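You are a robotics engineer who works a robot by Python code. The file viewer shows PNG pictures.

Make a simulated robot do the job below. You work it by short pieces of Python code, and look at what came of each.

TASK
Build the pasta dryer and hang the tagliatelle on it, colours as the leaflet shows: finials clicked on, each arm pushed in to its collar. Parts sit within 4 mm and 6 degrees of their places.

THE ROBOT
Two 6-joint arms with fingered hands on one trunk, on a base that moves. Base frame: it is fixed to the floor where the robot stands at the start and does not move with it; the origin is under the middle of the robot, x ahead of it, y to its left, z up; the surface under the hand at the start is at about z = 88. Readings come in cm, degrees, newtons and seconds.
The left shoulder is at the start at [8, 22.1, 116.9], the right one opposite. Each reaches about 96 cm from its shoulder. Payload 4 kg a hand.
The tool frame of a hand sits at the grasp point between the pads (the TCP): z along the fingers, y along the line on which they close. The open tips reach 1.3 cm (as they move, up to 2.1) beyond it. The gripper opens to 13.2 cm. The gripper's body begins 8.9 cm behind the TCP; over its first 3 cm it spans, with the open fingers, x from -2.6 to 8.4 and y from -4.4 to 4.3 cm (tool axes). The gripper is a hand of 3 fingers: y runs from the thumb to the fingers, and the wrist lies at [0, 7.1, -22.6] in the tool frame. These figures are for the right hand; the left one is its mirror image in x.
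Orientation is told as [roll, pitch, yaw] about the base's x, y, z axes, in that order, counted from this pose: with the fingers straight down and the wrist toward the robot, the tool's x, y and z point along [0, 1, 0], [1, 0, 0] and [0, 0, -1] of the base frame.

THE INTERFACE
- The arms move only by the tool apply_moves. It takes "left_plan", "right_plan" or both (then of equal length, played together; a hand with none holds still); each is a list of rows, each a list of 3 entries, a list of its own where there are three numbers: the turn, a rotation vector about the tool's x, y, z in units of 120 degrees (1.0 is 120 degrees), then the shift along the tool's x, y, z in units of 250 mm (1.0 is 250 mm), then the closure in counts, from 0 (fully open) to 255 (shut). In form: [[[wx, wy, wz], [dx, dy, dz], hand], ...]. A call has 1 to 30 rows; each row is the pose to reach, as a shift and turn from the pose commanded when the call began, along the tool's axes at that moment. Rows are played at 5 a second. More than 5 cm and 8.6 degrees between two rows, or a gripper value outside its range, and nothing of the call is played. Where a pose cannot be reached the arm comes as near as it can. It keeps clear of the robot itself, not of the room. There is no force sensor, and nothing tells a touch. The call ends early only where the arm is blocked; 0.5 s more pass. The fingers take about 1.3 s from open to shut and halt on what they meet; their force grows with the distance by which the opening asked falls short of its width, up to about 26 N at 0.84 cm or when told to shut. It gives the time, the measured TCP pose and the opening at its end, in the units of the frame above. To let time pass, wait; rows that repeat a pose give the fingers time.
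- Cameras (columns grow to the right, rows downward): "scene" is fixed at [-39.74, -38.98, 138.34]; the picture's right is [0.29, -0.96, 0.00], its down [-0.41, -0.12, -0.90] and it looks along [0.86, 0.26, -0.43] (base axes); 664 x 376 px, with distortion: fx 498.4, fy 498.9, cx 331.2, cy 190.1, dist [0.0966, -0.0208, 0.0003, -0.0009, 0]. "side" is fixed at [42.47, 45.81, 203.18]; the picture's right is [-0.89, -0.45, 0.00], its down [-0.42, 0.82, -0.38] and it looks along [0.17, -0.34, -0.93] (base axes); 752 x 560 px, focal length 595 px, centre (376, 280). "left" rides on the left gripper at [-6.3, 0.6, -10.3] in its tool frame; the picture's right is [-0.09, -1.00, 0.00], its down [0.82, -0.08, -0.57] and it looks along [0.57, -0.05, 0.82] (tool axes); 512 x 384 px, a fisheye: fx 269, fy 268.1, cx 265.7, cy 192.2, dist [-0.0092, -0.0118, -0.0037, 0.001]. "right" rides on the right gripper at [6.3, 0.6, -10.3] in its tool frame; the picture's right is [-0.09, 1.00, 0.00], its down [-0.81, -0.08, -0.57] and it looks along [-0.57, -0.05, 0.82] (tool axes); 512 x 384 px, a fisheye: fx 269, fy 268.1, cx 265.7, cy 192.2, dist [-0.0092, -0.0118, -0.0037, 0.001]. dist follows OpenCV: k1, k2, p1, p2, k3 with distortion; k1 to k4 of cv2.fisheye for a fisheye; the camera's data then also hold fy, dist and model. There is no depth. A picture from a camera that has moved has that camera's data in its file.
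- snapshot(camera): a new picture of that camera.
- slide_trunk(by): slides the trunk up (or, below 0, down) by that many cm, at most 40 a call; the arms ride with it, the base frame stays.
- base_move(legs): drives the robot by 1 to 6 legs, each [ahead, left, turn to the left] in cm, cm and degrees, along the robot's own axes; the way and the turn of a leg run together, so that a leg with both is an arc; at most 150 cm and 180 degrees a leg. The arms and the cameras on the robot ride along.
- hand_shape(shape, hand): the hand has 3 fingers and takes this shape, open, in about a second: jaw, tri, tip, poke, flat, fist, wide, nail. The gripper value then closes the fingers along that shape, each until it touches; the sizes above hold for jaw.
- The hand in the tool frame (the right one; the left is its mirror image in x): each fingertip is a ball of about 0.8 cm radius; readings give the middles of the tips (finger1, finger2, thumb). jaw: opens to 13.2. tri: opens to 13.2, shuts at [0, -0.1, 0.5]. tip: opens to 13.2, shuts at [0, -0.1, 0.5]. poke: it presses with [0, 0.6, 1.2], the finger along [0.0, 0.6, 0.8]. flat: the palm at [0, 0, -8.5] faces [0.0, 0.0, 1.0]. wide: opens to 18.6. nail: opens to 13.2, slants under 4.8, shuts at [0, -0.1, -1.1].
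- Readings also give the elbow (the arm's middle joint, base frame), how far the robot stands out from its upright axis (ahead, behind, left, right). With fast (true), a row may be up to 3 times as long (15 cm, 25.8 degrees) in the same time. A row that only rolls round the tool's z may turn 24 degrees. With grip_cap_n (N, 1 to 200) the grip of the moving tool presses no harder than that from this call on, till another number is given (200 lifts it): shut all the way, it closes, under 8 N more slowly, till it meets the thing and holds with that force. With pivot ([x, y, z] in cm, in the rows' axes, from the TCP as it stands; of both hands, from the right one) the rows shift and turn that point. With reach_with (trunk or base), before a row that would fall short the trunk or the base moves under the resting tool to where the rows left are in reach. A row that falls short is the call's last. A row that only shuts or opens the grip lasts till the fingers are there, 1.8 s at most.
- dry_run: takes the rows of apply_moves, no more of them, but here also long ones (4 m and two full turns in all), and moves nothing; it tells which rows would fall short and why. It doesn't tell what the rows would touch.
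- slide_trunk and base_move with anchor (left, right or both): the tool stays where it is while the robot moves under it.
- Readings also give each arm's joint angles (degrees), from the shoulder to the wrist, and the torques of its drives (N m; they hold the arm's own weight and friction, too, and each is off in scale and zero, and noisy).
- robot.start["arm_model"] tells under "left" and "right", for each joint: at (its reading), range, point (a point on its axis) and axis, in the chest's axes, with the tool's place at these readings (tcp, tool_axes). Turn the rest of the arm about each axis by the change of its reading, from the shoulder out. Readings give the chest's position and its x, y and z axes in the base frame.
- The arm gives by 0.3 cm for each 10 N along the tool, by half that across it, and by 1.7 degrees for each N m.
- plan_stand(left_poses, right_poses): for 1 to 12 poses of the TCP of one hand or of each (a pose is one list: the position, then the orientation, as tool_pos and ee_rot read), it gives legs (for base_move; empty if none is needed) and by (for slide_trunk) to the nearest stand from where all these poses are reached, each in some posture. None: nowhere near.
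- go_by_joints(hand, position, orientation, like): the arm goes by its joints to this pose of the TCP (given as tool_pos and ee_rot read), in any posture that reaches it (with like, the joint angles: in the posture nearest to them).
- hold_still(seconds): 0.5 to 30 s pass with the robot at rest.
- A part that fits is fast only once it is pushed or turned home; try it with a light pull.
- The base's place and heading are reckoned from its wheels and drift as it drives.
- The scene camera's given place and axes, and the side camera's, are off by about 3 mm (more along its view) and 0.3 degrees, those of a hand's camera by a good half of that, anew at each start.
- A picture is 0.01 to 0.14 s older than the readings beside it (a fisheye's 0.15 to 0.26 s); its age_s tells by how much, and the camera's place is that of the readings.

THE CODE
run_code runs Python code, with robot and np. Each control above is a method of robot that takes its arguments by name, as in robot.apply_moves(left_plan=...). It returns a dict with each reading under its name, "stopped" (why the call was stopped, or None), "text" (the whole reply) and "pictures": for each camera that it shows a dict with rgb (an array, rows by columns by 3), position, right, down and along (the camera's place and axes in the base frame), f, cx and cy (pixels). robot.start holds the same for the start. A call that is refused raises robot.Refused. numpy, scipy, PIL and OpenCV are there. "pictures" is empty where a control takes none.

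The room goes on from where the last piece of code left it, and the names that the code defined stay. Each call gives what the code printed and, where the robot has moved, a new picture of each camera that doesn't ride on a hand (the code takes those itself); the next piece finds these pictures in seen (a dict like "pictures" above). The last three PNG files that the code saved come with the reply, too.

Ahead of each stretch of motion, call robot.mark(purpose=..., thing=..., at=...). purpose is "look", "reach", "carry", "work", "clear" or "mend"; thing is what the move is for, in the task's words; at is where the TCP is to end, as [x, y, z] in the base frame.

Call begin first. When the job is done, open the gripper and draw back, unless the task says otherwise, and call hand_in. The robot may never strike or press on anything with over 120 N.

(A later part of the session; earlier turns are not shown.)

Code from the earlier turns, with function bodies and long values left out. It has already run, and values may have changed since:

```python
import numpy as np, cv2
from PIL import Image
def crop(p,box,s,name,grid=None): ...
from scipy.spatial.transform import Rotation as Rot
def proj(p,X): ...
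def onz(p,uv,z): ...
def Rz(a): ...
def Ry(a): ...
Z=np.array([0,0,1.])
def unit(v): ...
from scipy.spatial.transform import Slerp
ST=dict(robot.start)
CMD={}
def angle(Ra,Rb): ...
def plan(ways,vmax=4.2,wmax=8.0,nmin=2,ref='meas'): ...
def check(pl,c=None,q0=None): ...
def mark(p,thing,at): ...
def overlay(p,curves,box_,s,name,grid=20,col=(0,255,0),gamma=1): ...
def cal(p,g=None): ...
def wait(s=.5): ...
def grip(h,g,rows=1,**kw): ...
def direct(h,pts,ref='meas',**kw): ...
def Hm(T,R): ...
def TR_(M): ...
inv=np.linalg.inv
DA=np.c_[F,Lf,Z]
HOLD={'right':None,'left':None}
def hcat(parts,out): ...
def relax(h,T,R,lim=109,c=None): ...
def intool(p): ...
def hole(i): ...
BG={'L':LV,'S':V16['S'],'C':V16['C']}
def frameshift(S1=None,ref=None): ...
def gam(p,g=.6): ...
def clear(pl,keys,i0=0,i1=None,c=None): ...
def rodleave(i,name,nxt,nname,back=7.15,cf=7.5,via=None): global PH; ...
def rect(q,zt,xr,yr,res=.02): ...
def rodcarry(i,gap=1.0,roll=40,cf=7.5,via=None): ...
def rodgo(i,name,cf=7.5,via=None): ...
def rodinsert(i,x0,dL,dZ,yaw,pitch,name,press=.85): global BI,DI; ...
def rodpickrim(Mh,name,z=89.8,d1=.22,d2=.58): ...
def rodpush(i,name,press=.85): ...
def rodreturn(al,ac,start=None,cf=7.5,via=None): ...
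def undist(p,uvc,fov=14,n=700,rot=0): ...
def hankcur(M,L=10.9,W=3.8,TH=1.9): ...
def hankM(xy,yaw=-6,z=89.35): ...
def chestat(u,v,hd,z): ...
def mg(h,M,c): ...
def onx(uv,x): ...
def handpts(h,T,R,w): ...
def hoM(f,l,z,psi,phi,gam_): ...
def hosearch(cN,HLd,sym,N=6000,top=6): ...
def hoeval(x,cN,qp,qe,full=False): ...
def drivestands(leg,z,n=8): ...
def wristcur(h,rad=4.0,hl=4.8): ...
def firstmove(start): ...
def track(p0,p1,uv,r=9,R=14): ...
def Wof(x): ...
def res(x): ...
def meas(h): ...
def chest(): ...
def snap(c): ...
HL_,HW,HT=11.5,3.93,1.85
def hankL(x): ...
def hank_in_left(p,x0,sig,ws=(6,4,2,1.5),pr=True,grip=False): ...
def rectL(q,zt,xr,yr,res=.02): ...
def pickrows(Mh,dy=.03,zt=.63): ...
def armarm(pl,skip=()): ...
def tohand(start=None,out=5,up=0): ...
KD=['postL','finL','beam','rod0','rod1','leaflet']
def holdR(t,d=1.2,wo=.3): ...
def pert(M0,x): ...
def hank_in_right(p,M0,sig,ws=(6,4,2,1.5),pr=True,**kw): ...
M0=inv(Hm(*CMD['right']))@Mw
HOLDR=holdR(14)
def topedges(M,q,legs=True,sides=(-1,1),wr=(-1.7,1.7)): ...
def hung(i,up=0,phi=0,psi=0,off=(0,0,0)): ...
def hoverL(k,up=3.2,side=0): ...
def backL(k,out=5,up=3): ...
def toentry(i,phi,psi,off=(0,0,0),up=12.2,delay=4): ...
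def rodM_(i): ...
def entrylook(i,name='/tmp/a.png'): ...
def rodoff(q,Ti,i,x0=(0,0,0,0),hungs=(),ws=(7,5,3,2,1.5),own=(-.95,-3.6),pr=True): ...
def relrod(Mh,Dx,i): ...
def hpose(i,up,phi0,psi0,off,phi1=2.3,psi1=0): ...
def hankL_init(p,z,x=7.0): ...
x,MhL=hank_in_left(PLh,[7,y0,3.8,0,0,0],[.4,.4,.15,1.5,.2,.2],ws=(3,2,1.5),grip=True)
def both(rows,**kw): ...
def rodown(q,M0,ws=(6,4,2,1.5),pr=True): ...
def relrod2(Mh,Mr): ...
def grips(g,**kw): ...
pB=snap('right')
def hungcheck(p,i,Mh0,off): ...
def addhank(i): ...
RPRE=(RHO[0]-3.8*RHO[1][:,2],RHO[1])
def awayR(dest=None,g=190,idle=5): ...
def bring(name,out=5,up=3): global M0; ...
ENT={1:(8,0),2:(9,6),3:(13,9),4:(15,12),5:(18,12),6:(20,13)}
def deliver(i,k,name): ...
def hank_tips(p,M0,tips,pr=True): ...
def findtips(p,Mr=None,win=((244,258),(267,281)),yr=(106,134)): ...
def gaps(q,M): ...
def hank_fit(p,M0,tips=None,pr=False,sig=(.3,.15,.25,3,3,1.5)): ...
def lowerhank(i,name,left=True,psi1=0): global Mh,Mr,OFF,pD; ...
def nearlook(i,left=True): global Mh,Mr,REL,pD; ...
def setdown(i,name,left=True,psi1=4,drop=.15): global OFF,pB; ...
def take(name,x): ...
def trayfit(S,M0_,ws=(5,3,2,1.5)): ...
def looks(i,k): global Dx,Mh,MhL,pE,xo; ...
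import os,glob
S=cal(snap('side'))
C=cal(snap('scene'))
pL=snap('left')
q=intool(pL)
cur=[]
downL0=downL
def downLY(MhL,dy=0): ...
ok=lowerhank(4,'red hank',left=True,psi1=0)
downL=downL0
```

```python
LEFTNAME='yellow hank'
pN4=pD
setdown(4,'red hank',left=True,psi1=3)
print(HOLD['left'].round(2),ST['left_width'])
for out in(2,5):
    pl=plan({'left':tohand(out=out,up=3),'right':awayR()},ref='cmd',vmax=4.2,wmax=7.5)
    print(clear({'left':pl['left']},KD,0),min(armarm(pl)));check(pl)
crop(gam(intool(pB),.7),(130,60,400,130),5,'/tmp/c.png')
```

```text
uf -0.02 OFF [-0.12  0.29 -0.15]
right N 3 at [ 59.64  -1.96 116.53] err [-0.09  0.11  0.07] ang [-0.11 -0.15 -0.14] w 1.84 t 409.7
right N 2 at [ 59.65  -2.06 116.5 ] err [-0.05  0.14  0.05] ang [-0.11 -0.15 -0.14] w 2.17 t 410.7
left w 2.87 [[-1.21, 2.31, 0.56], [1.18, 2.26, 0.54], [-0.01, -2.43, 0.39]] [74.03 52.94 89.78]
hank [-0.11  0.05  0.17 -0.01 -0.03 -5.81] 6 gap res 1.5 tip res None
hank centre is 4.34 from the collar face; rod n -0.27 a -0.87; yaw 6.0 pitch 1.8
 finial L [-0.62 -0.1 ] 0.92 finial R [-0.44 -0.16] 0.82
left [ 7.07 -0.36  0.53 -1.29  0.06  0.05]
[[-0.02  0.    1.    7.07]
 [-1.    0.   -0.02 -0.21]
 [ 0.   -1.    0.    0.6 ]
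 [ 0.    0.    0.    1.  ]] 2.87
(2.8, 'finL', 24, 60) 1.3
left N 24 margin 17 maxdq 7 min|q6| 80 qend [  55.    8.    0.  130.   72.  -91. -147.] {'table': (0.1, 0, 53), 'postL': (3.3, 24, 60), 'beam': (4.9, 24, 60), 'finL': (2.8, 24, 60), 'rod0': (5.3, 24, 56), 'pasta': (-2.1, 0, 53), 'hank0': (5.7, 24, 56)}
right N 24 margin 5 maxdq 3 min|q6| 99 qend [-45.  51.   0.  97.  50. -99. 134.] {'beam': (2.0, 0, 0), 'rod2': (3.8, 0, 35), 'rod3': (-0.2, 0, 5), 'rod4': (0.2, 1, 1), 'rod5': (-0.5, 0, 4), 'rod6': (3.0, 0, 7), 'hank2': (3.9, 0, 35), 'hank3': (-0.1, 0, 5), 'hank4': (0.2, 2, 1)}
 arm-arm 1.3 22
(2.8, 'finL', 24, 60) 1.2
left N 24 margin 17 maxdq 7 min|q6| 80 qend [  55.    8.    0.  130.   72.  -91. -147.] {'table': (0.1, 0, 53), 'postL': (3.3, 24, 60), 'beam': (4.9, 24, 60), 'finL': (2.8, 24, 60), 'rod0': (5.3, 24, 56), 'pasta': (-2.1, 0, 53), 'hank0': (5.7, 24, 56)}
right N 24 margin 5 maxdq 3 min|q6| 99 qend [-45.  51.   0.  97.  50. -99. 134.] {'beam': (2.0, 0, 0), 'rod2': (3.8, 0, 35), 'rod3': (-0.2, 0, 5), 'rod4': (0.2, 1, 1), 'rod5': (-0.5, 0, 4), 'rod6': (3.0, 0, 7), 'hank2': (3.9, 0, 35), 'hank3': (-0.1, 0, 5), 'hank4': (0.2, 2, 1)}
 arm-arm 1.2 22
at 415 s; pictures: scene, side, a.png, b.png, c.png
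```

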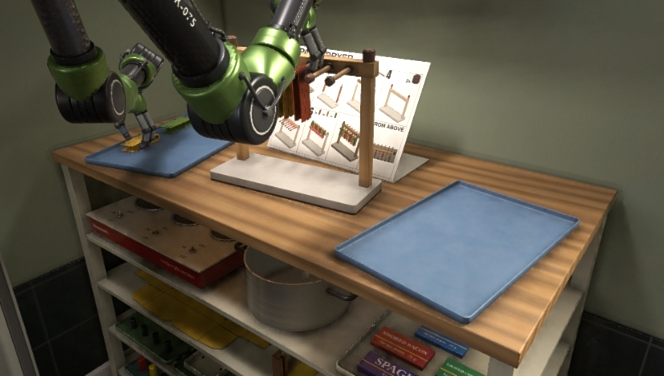

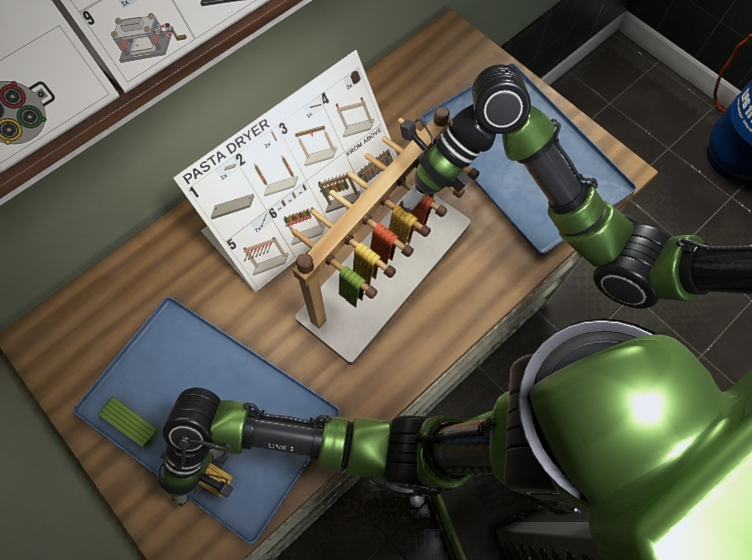

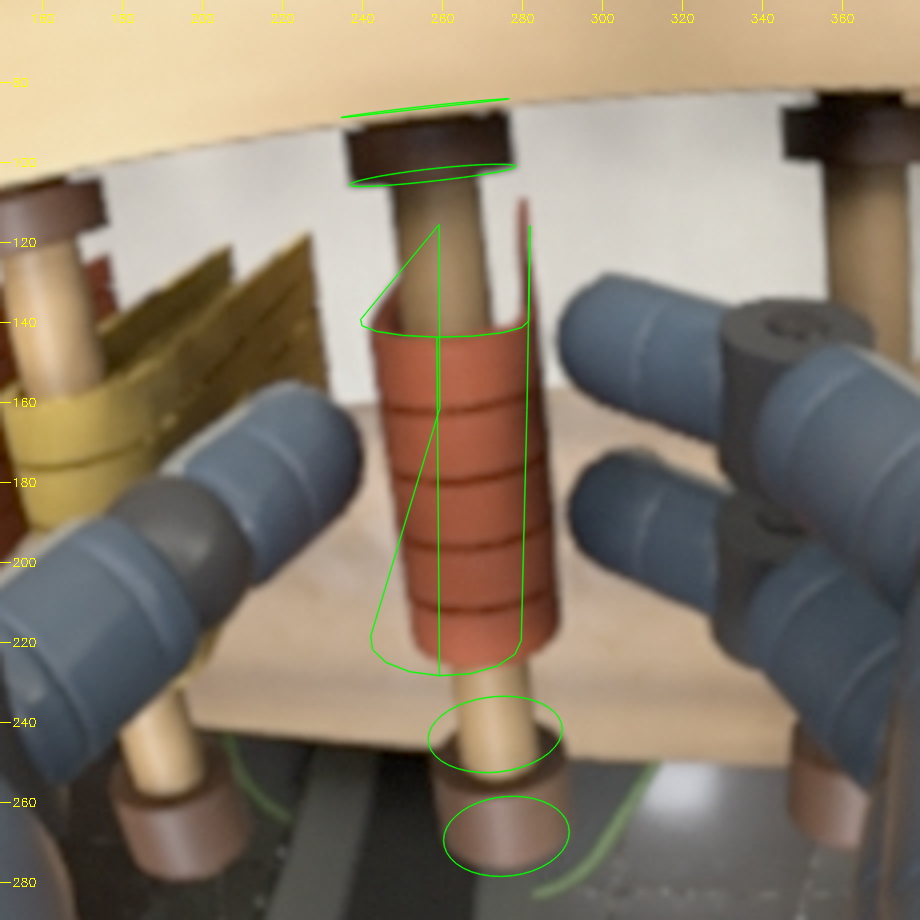

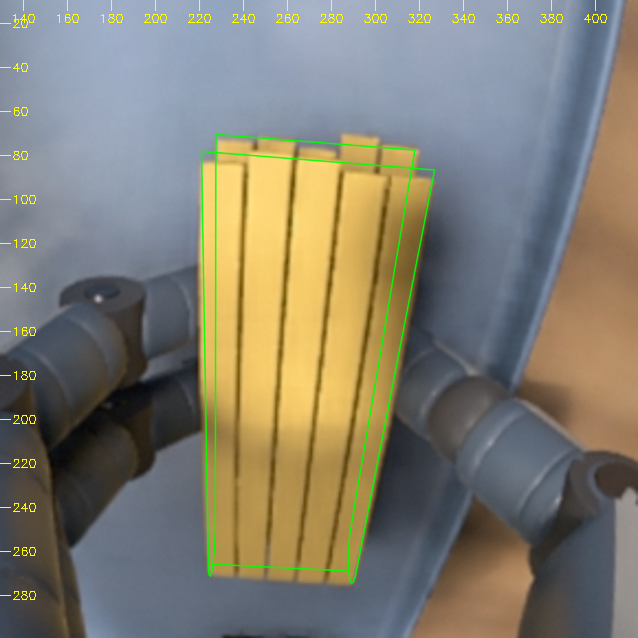

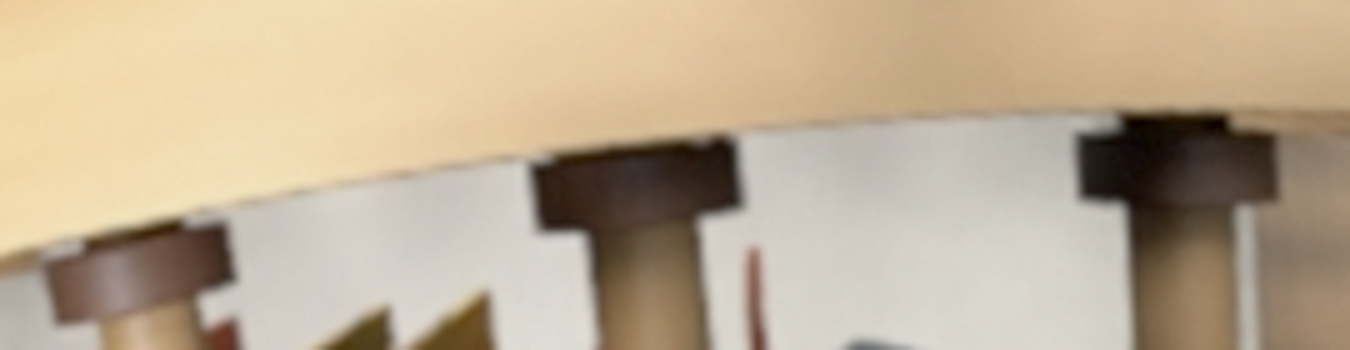

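```python
pB4=pB
def awayR(dest=None,g=190,idle=5):
    T,R=CMD['right'];B=dest or RPRE;up=unit(-R[:,2]+Z)
    A=(T+1.6*up,R);A2=(T+4.5*up,relax('right',T+4.5*up,R,106))
    mid=((A2[0]+B[0])/2+1.5*Z,Slerp([0,1],Rot.from_matrix([A2[1],B[1]]))(.55).as_matrix());mid=(mid[0],relax('right',*mid,106))
    return [A+(None,2.2),A2+(None,1.3),mid+(g,),B+(g,),B+(g,idle*1000)]
w=awayR();print([round(angle(w_[1],CMD['right'][1]),1) for w_ in w])
pl=plan({'left':tohand(out=2,up=3),'right':awayR()},ref='cmd',vmax=4.2,wmax=7.5);check(pl)
x,MhR=bring('yellow hank',out=2,up=3);print(x.round(2));xY=x.copy();frameshift()
pH=snap('left');crop(gam(intool(pH),.8),(190,10,390,90),7,'/tmp/b.png')
S=cal(snap('side'));crop(gam(S,.8),(280,130,490,320),5,'/tmp/c.png')
```

```text
[np.float64(0.0), np.float64(4.2), np.float64(11.2), np.float64(17.9), np.float64(17.9)]
left N 24 margin 17 maxdq 7 min|q6| 80 qend [  55.    8.    0.  130.   72.  -91. -147.] {'table': (0.1, 0, 53), 'postL': (3.3, 24, 60), 'beam': (4.9, 24, 60), 'finL': (2.8, 24, 60), 'rod0': (5.3, 24, 56), 'pasta': (-2.1, 0, 53), 'hank0': (5.7, 24, 56)}
right N 24 margin 8 maxdq 3 min|q6| 99 qend [-45.  51.   0.  97.  50. -99. 134.] {'beam': (2.0, 0, 0), 'rod2': (3.8, 0, 35), 'rod3': (-0.2, 0, 5), 'rod4': (0.2, 1, 1), 'rod5': (-0.5, 0, 4), 'rod6': (3.0, 0, 7), 'hank2': (3.9, 0, 35), 'hank3': (-0.1, 0, 5), 'hank4': (0.2, 2, 1)}
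 arm-arm 1.3 22
clear (2.8, 'finL', 24, 60) 1.3
left N 24 at [ 65.41  16.52 127.56] err [-0.09  0.1  -0.  ] ang [0.18 0.08 0.05] w 2.93 t 420.9
right N 24 at [ 63.24  13.03 136.88] err [-0.06 -0.01  0.13] ang [ 0.09  0.02 -0.01] w 3.24 t 420.9
fit [-0.071, 0.074, 0.167, -0.016, -0.268, -0.213]
 sd [0.058, 0.022, 0.155, 0.999, 1.029, 0.539]
   R [1.4, -0.1, 0.1, 0.3, -0.1]
in left [ 7.02 -0.29  0.44 -1.08  0.76  0.8 ]
[-0.07  0.07  0.17 -0.02 -0.27 -0.21]
 finial L [-0.56 -0.06] 0.88 finial R [-0.06 -2.18] 0.46
at 421 s; pictures: scene, side, a.png, b.png, c.png
```

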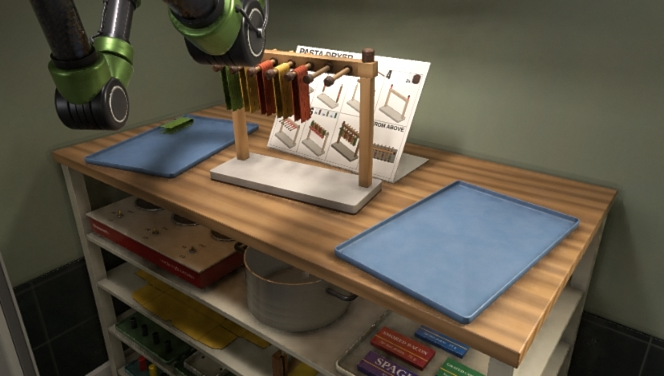

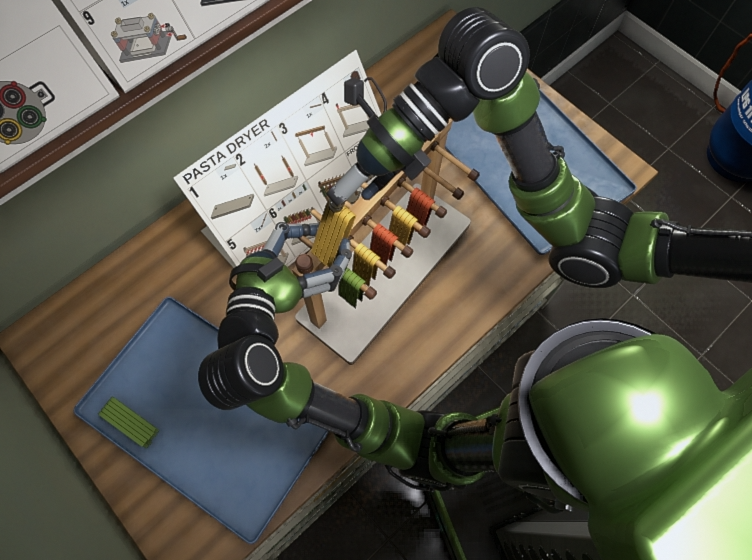

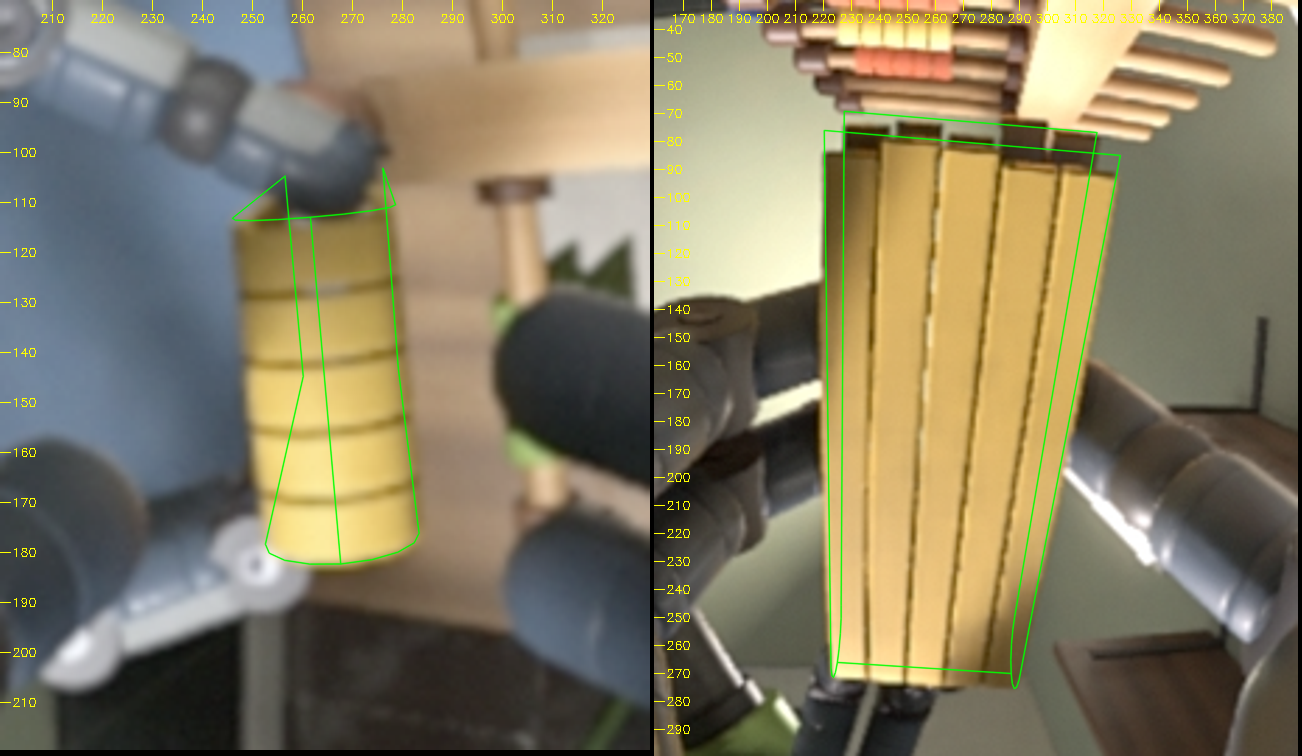

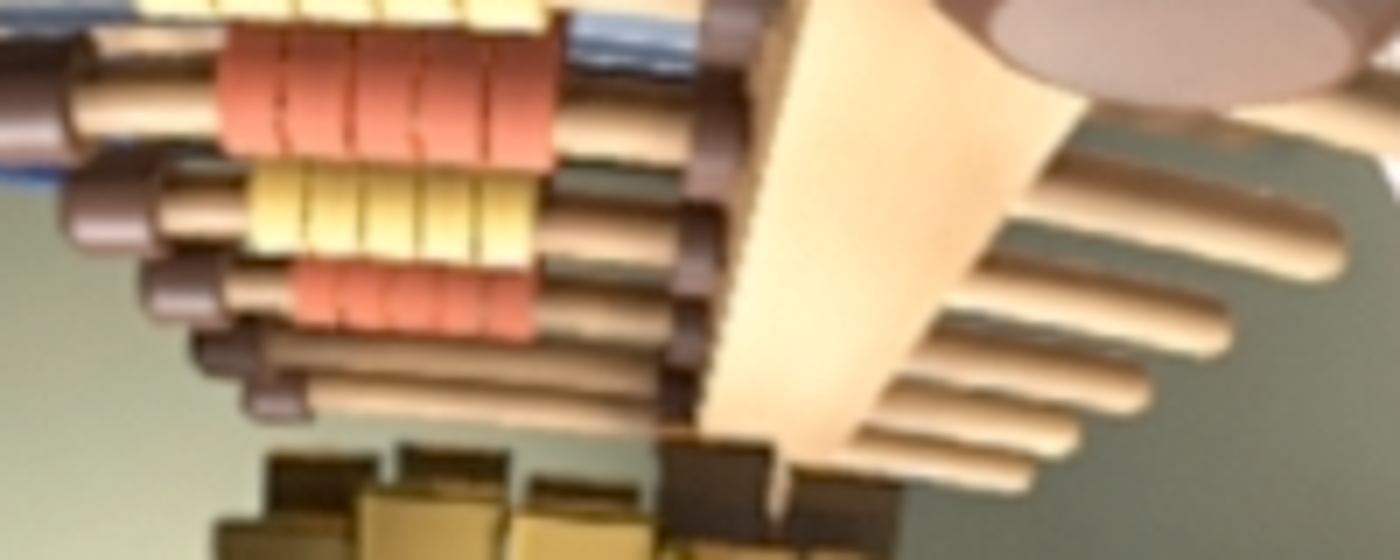

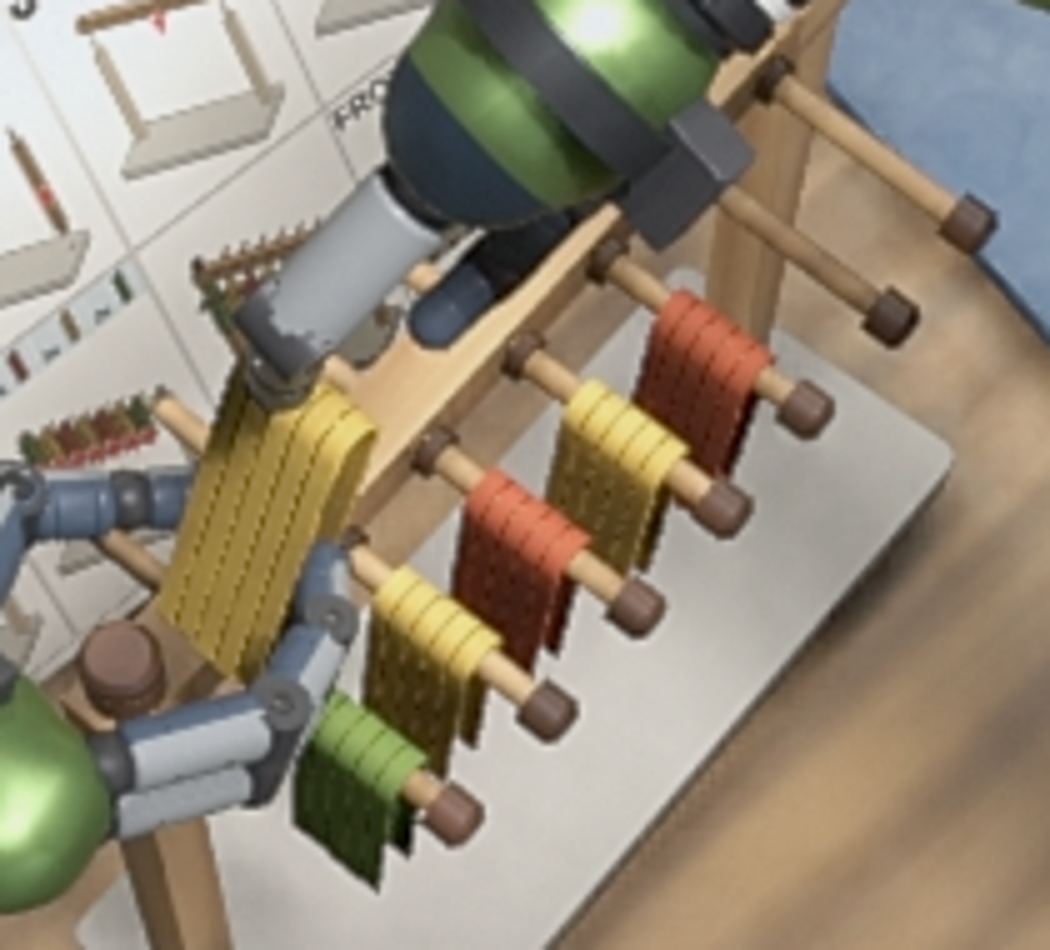

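```python
def avgsnap(cam,n=4):
    ps=[snap(cam) for _ in range(n)];p=dict(ps[-1]);p['rgb']=np.mean([x['rgb'].astype(float) for x in ps],0).round().astype(np.uint8);return p
def allstrips(S,dF=-.5,name='/tmp/a.png',idx=range(7)):
    rows=[];ts=np.arange(1.5,-11,-.01);ws=np.arange(-1.2,1.2,.01)
    for i in idx:
        M=Hm(hole(i)+DA@[dF,0,-.05],DA@Ry(-3.0));a=M[:3,0];v=unit(S['position']-(M[:3,3]-4*a));v=unit(v-a*(v@a));n=np.cross(a,v)
        X=M[:3,3]+ts[None,:,None]*a+ws[::2,None,None]*n
        u=proj(S,X.reshape(-1,3)).reshape(X.shape[:2]+(2,)).astype(np.float32)
        im=cv2.remap(gam(S,.8)['rgb'],u[...,0],u[...,1],cv2.INTER_CUBIC)
        for t in range(0,11): cv2.line(im,(150+100*t,0),(150+100*t,8),(0,255,0),1)
        rows.append(im)
    Image.fromarray(np.vstack(rows)).save(name);return rows
S421=cal(avgsnap('side'));rows=allstrips(S421);print(ST['clock'])
```

```text
421.4
at 421 s; pictures: a.png
```

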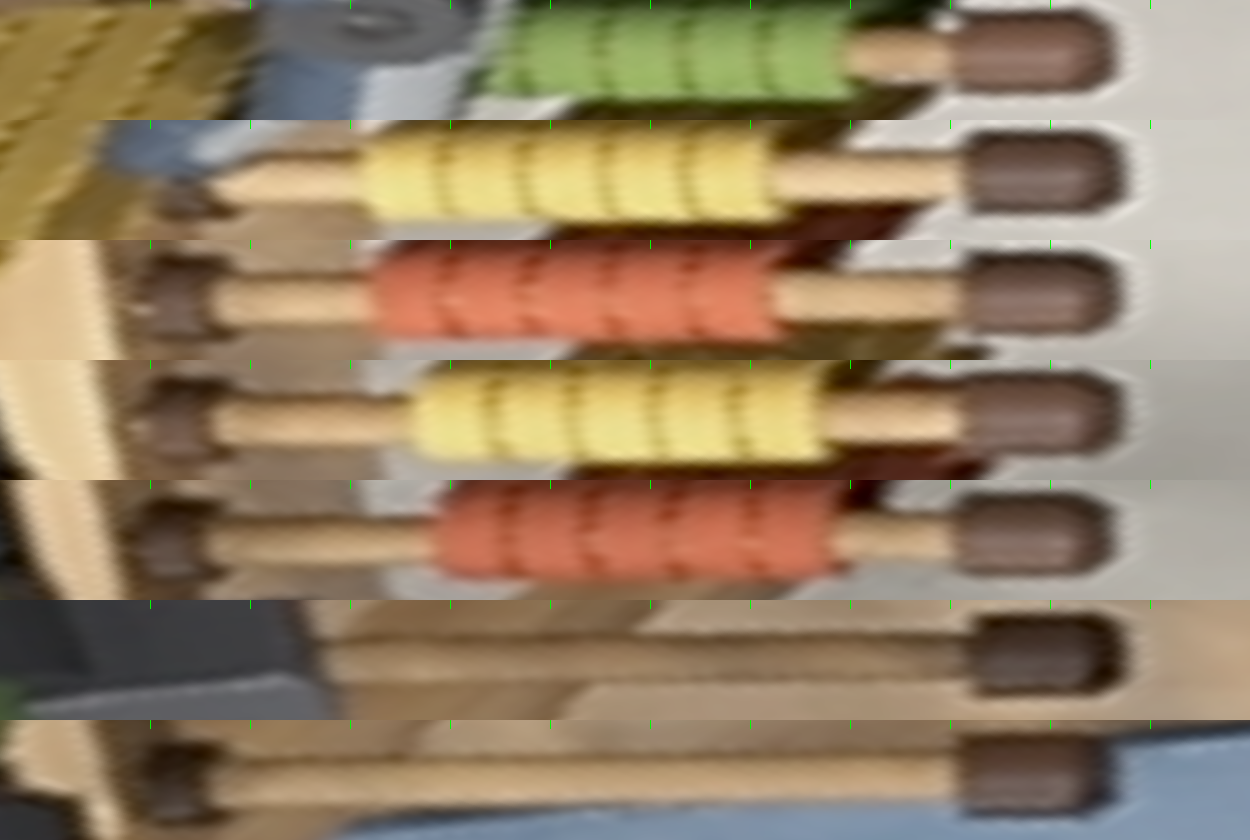

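```python
def hankpos(S,idx=range(5),dF=-.5,pr=True):
    rows=allstrips(S,dF,'/tmp/_t.png',idx);out={}
    for i,im in zip(idx,rows):
        a=im[35:75].astype(float).mean(0);g=a.sum(1)
        col='GYRYRYG'[i];r,gr,b=a.T
        s={'G':(gr-r),'Y':(gr-b)-.3*(r-gr),'R':(r-gr)}[col];s=cv2.GaussianBlur(s[None],(0,0),5)[0];d=np.gradient(s)
        e0=260+d[260:560].argmax();e1=700+d[700:940].argmin()
        dg=np.gradient(cv2.GaussianBlur(g[None],(0,0),5)[0]);c=170+dg[170:270].argmax();k=max(e1+25,900)+dg[max(e1+25,900):1010].argmin()
        out[i]=(c,e0,e1,k)
        if pr: print(i,col,'collar',c,'hank',e0,e1,'knob',k,'off centre %.2f'%(((e0+e1)-(c+k))/200),'by knob %.2f'%((168-(k-e1))/100))
    return out
hankpos(S421)
wait(5);S426=cal(avgsnap('side'));hankpos(S426);print(ST['clock'])
a=S426['rgb'].astype(float)-S421['rgb'].astype(float)
crop(dict(S426,rgb=np.clip(128+4*a,0,255).astype(np.uint8)),(280,130,490,320),5,'/tmp/a.png')
```

```text
0 G collar 258 hank 260 842 knob 949 off centre -0.53 by knob 0.61
1 Y collar 212 hank 360 774 knob 961 off centre -0.20 by knob -0.19
2 R collar 214 hank 371 772 knob 958 off centre -0.14 by knob -0.18
3 Y collar 214 hank 407 824 knob 958 off centre 0.29 by knob 0.34
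4 R collar 207 hank 432 831 knob 951 off centre 0.53 by knob 0.48
0 G collar 260 hank 260 841 knob 949 off centre -0.54 by knob 0.60
1 Y collar 213 hank 361 774 knob 961 off centre -0.20 by knob -0.19
2 R collar 215 hank 371 772 knob 958 off centre -0.15 by knob -0.18
3 Y collar 215 hank 403 823 knob 958 off centre 0.27 by knob 0.33
4 R collar 207 hank 433 831 knob 951 off centre 0.53 by knob 0.48
426.4
at 426 s; pictures: scene, side, _t.png, a.png
```

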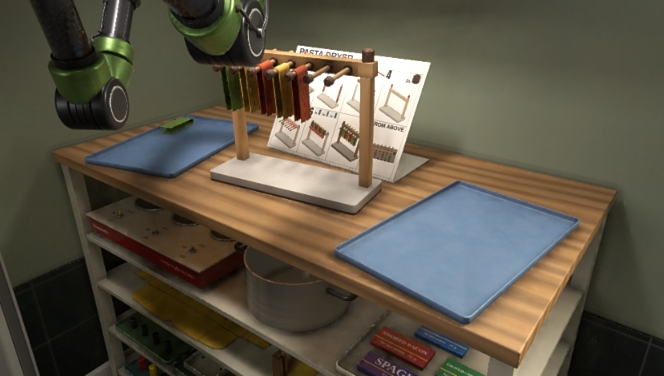

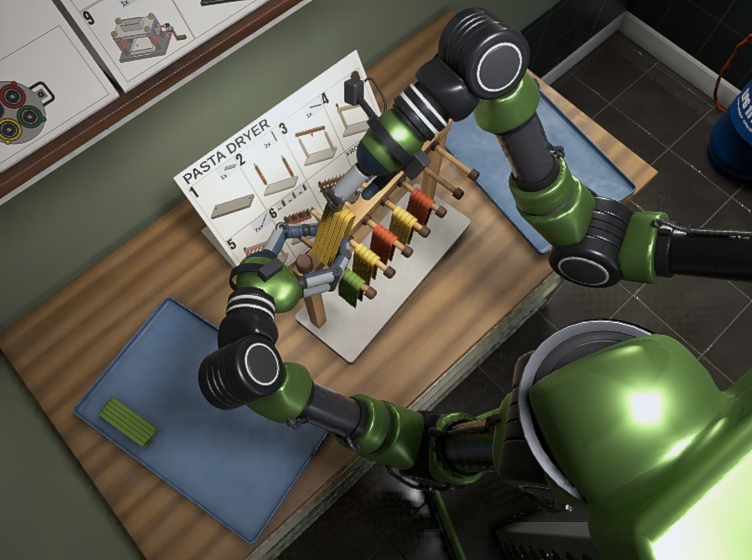

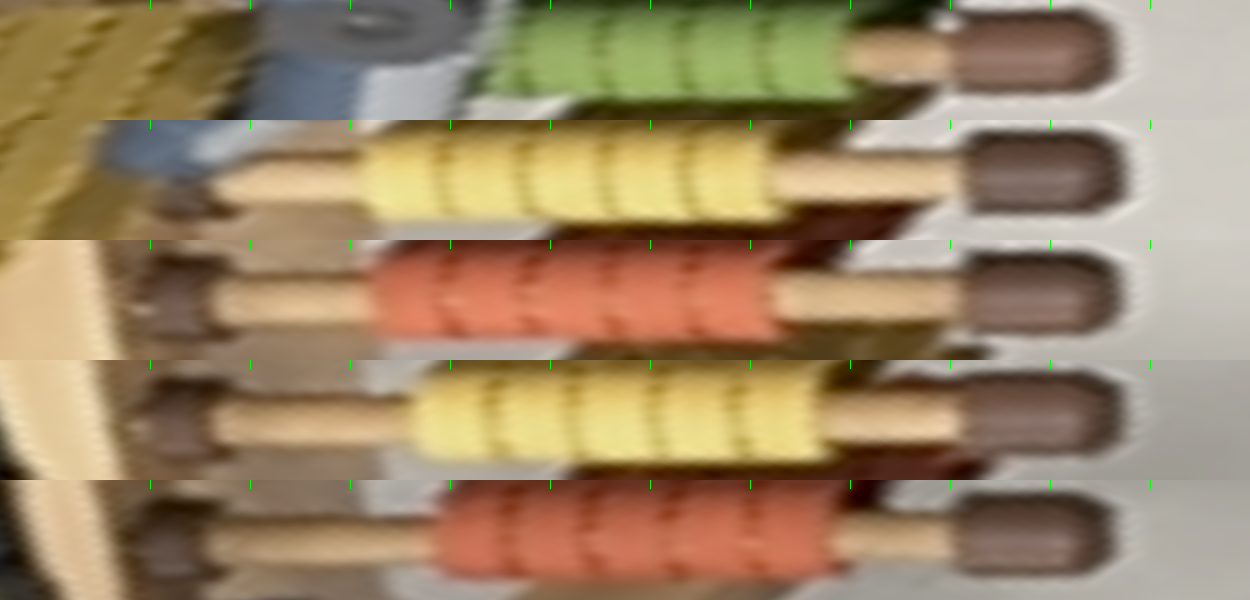

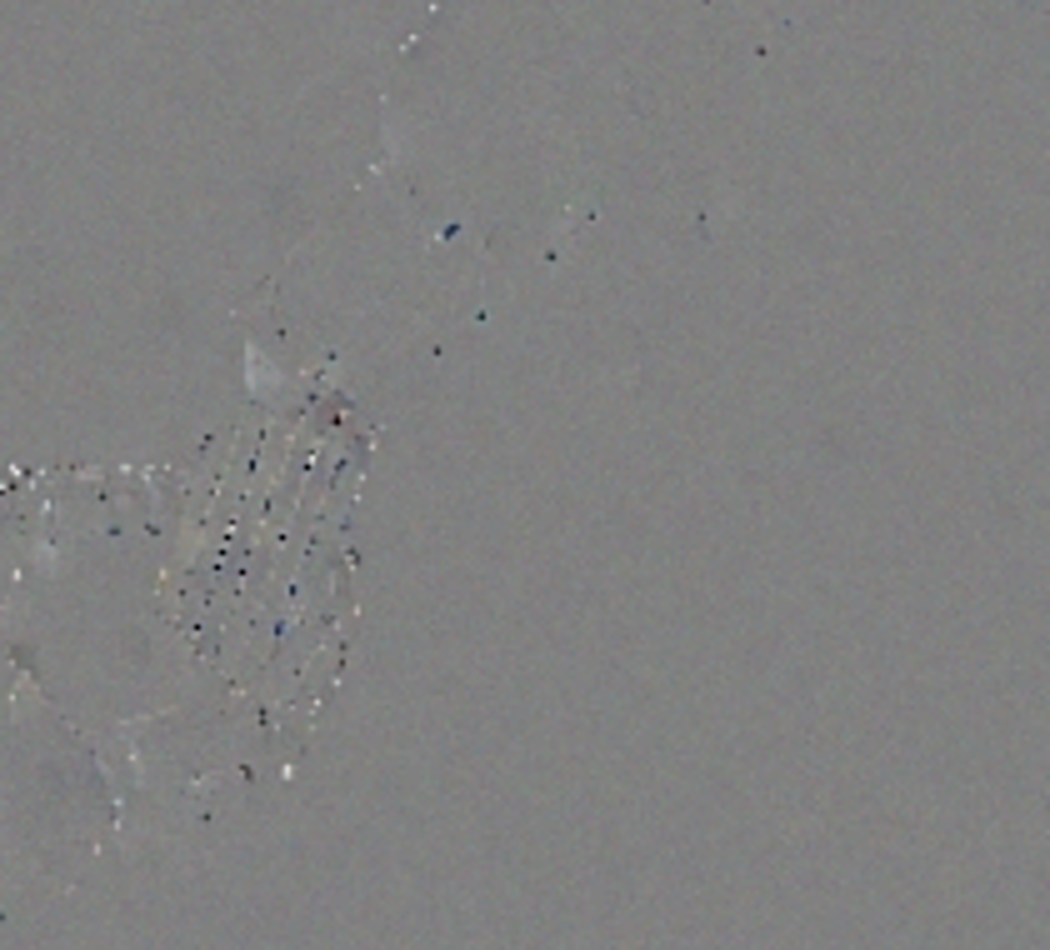

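```python
def take(name,x,da=-.08):
    M=pert(M0,[x[0]*.7-.10,x[1]*.8,da,0,0,0]);B=TR_(Hm(*CMD['right'])@M@inv(HOLDR));A=CMD['right']
    mark('reach',name,B[0])
    direct('right',[(B[0]-d*B[1][:,2],B[1]) for d in(3.0,1.8,.7,.1,0)],ref='cmd')
    grip('right',255,grip_cap_n=6)
    assert 1.4<ST['right_width']<2.1
    mark('clear',name,CMD['left'][0]);grip('left',160);HOLD['left']=None
    p=snap('right');x,M=hank_fit(p,pert(HOLDR,[-.1,0,0,.8,-.3,.7]),None,sig=(.25,.15,.2,.2,.1,1.5));HOLD['right']=M
    overlay(gam(intool(p),.7),hankcur(M,11.3,HW,HT),(215,95,315,235),4,'/tmp/c.png');return x
print(inv(HOLDR).round(2))
x=take('yellow hank',xY,da=.03)
OFF=np.array([-.35,.3,-.1])
pl=plan({'right':toentry(5,*ENT[5],off=OFF),'left':backL('G2')},ref='cmd',vmax=4.2,wmax=7.5);check(pl)
```

```text
[[ 0.97  0.    0.24  0.19]
 [-0.   -1.   -0.   -0.  ]
 [ 0.24 -0.   -0.97 -0.76]
 [ 0.    0.    0.    1.  ]]
right N 5 at [ 64.48  14.18 133.46] err [-0.08  0.12  0.08] ang [0.11 0.11 0.03] w 3.24 t 427.6
right w 1.65 [[1.21, 1.72, 0.55], [-1.24, 1.67, 0.47], [0.05, -1.71, 0.37]] [ 64.53  14.17 133.44]
left w 4.94 [[-1.28, 3.3, 0.56], [1.17, 3.28, 0.5], [-0.06, -3.33, 0.39]] [ 65.41  16.53 127.56]
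hank [ 0.14  0.08  0.01  0.   -0.    0.42] 8 gap res 1.1 tip res None
right N 24 margin 6 maxdq 4 min|q6| 95 qend [ -22.   29.    0.  121.   57. -106.  114.] {'postL': (3.5, 9, 60), 'beam': (3.2, 24, 60), 'finL': (2.9, 0, 60), 'rod0': (5.1, 11, 56), 'rod1': (4.7, 13, 56), 'rod2': (4.2, 15, 56), 'rod3': (3.7, 17, 56), 'rod4': (2.8, 24, 56), 'rod5': (-0.4, 24, 56), 'rod6': (2.6, 23, 56), 'hank0': (5.5, 11, 56), 'hank1': (5.0, 13, 56), 'hank2': (4.5, 15, 56), 'hank3': (4.0, 17, 56), 'hank4': (2.9, 24, 56)}
left N 24 margin 17 maxdq 8 min|q6| 73 qend [  55.   42.    0.   41.  -40.  -73. -100.] {'table': (3.8, 24, 0), 'pasta': (1.6, 24, 0)}
 arm-arm 0.3 1
at 430 s; pictures: scene, side, c.png
```

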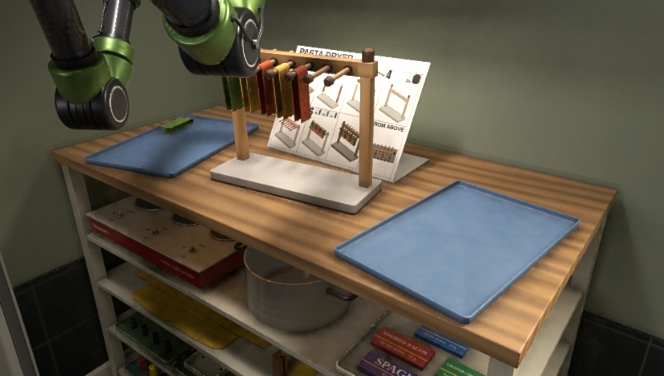

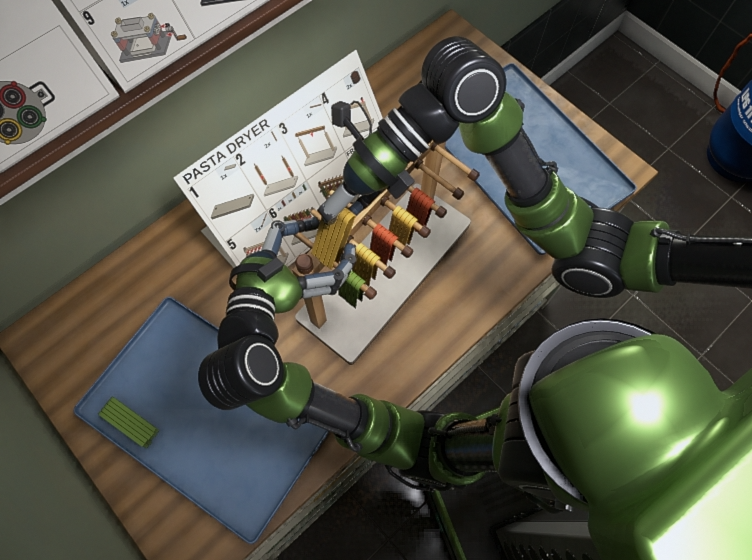

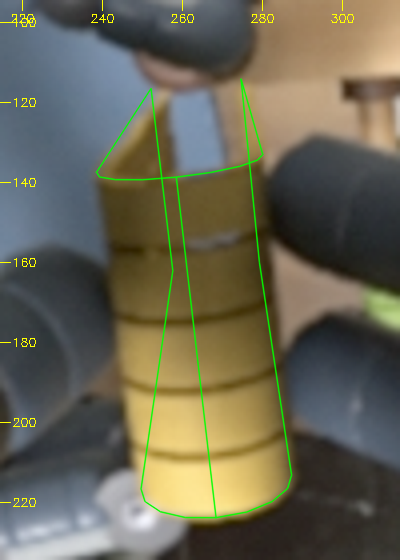

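```python
o=deliver(5,'G2','yellow hank');frameshift()
S=cal(avgsnap('side'));hankpos(S)
pL=snap('left');q=intool(pL)
overlay(gam(q,.8),hankcur(MhL,HL_,HW,HT)+[np.linspace([-4,y,3.6],[6,y,3.6],10) for y in(-4.5,-5)],(130,10,420,300),3,'/tmp/b.png')
```

```text
right N 24 margin 6 maxdq 4 min|q6| 95 qend [ -22.   29.    0.  121.   57. -106.  114.] {'postL': (3.5, 9, 60), 'beam': (3.2, 24, 60), 'finL': (2.9, 0, 60), 'rod0': (5.1, 11, 56), 'rod1': (4.7, 13, 56), 'rod2': (4.2, 15, 56), 'rod3': (3.7, 17, 56), 'rod4': (2.8, 24, 56), 'rod5': (-0.4, 24, 56), 'rod6': (2.6, 23, 56), 'hank0': (5.5, 11, 56), 'hank1': (5.0, 13, 56), 'hank2': (4.5, 15, 56), 'hank3': (4.0, 17, 56), 'hank4': (2.9, 24, 56)}
left N 24 margin 17 maxdq 8 min|q6| 73 qend [  55.   42.    0.   41.  -40.  -73. -100.] {'table': (3.8, 24, 0), 'pasta': (1.6, 24, 0)}
 arm-arm 0.3 1
clear (2.9, 'hank4', 24, 56)
right N 24 at [ 54.27  -7.88 127.82] err [-0.08  0.2  -0.09] ang [ 0.17  0.19 -0.14] w 1.65 t 436.0
left N 24 at [90.95 51.84 93.29] err [ 0.02 -0.06  0.17] ang [ 0.   0.  -0.3] w 4.36 t 436.0
fit [-0.426, 0.268, 0.081, 0.057]
 sd [0.032, 0.022, 0.085, 0.208]
   R [0.1, -0.4, 0.1, -0.0, -1.1, 0.2, -0.2, 0.2, 0.0, -0.6, 0.2]
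tips [[254.1, 119.1], [275.6, 116.9]]
hank [-0.02  0.02 -0.1  -0.66  0.8   0.65] 8 gap res 0.4 tip res [-0.  -0.2]
rod at the far / near edge: along, (n,a) [(np.float64(-2.37), [0.13, -13.11]), (np.float64(-6.44), [0.13, -12.05])]
fit [7.096, -0.382, 4.099, -0.62, 0.04, -0.001]
 sd [0.053, 0.016, 0.051, 0.106, 0.197, 0.198]
   L [0.0, -0.0, -0.0, 0.1, 0.1]
 finial L [-0.58 -0.03] 0.96 finial R [-0.63 -0.  ] 0.94
0 G collar 207 hank 441 840 knob 949 off centre 0.62 by knob 0.59
1 Y collar 215 hank 360 774 knob 961 off centre -0.21 by knob -0.19
2 R collar 214 hank 373 771 knob 958 off centre -0.14 by knob -0.19
3 Y collar 215 hank 406 825 knob 958 off centre 0.29 by knob 0.35
4 R collar 207 hank 431 832 knob 951 off centre 0.53 by knob 0.49
at 437 s; pictures: scene, side, a.png, _t.png, b.png
```

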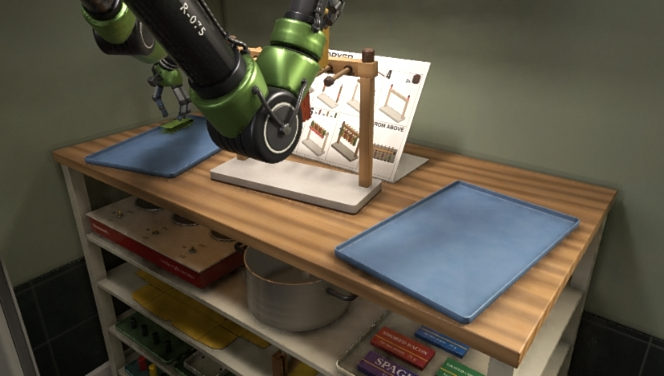

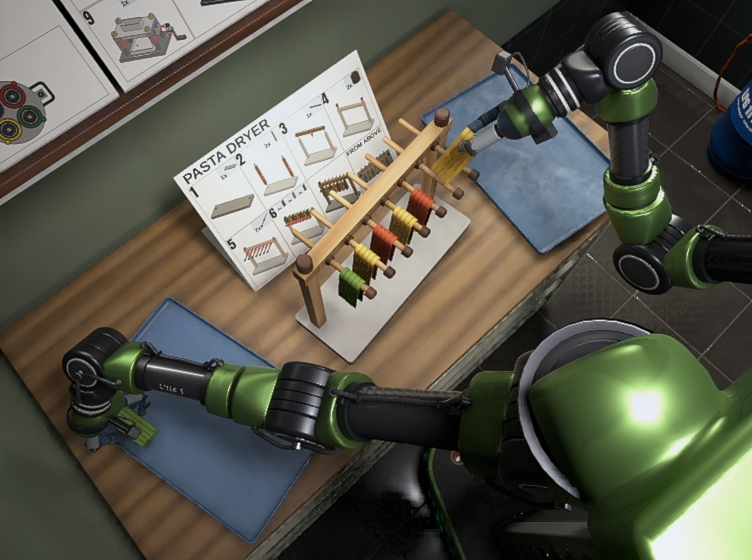

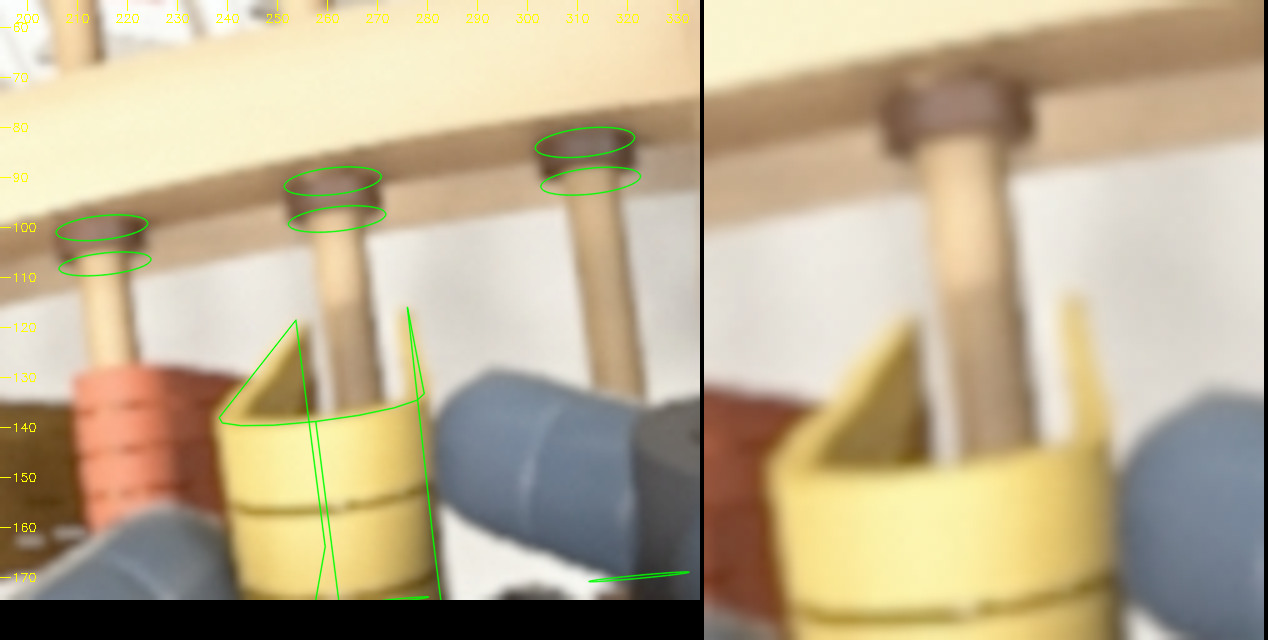

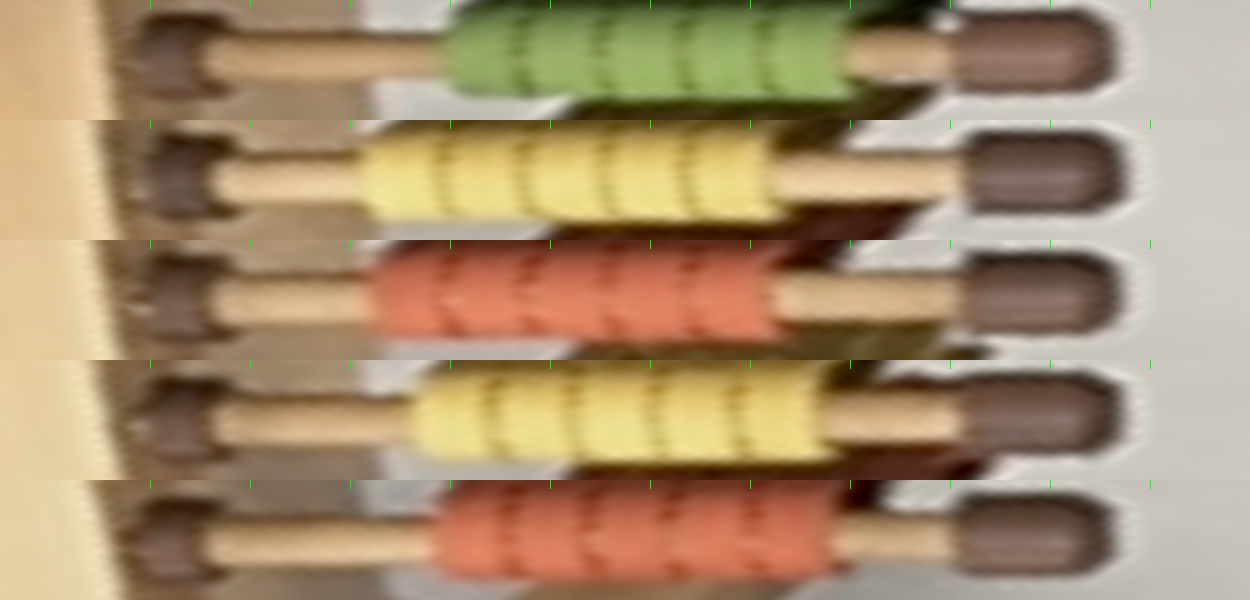

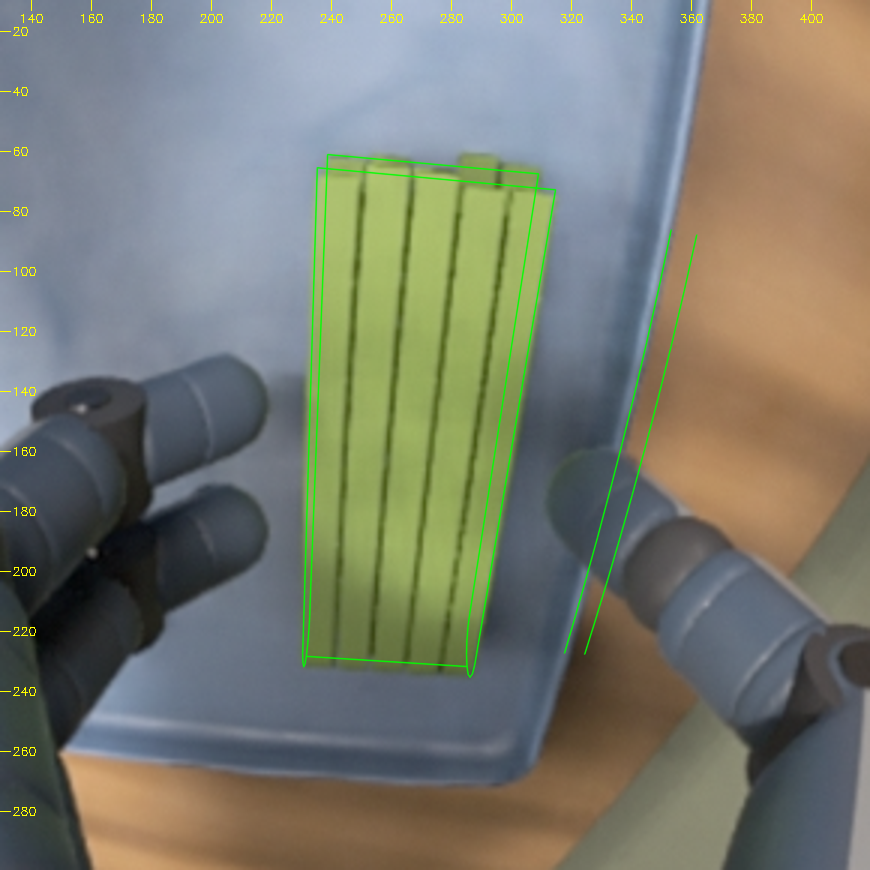

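```python
def downLG(MhL,dy=0):
    Tg,R=pickrows(MhL,dy=0,zt=.6);d=CMD['left'][0][2]-Tg[2]
    return [(Tg+z_*Z+s*R[:,1],R@Rz(r)) for z_,s,r in zip((d-.5,d*.62,1.25,.75,.35,0),(.0,.15,.28,.38,.62,.9),(0,0,0,-.4,-.9,-1.5))]
downL=downLG
ok=lowerhank(5,'yellow hank',left=True,psi1=0);print(ok,REL)
```

```text
right N 5 at [ 55.7   -7.52 126.09] err [-0.03  0.08 -0.08] ang [ 0.02 -0.01  0.05] w 1.65 t 438.0
tips moved [-0.2  0.4] rod [-0.4   0.35 -0.   -0.18]
rod at the far / near edge: along, (n,a) [(np.float64(-2.13), [0.07, -11.07]), (np.float64(-6.16), [0.06, -10.18])]
right N 7 at [ 58.33  -6.64 117.49] err [-0.16 -0.13 -0.  ] ang [-0.14  0.15 -0.14] w 1.65 t 440.0
left N 7 at [91.13 51.19 89.9 ] err [ 0.16 -0.11  0.28] ang [ 0.18 -0.31 -0.1 ] w 4.39 t 440.0
hank [ 0.01 -0.01  0.02 -0.1  -0.22 -0.15] 8 gap res 0.1 tip res None
fit [-0.051, -0.093, 0.09, 0.381, -0.996]
 sd [0.011, 0.007, 0.063, 0.106, 0.713]
   R [-0.0, -0.0, 0.2, -0.1, 0.2, 0.0, 0.0, 0.0, -0.1, None, -0.0]
hank centre is 4.20 from the collar face; rod n -0.04 a -1.71; yaw 0.6 pitch -0.5
left [ 6.89 -0.58  0.64  1.04  0.03 -0.01]
True (np.float64(4.197599954452758), np.float64(-0.036536048475665155), np.float64(-1.7095531401324735))
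at 440 s; pictures: scene, side, c.png, a.png, b.png
```

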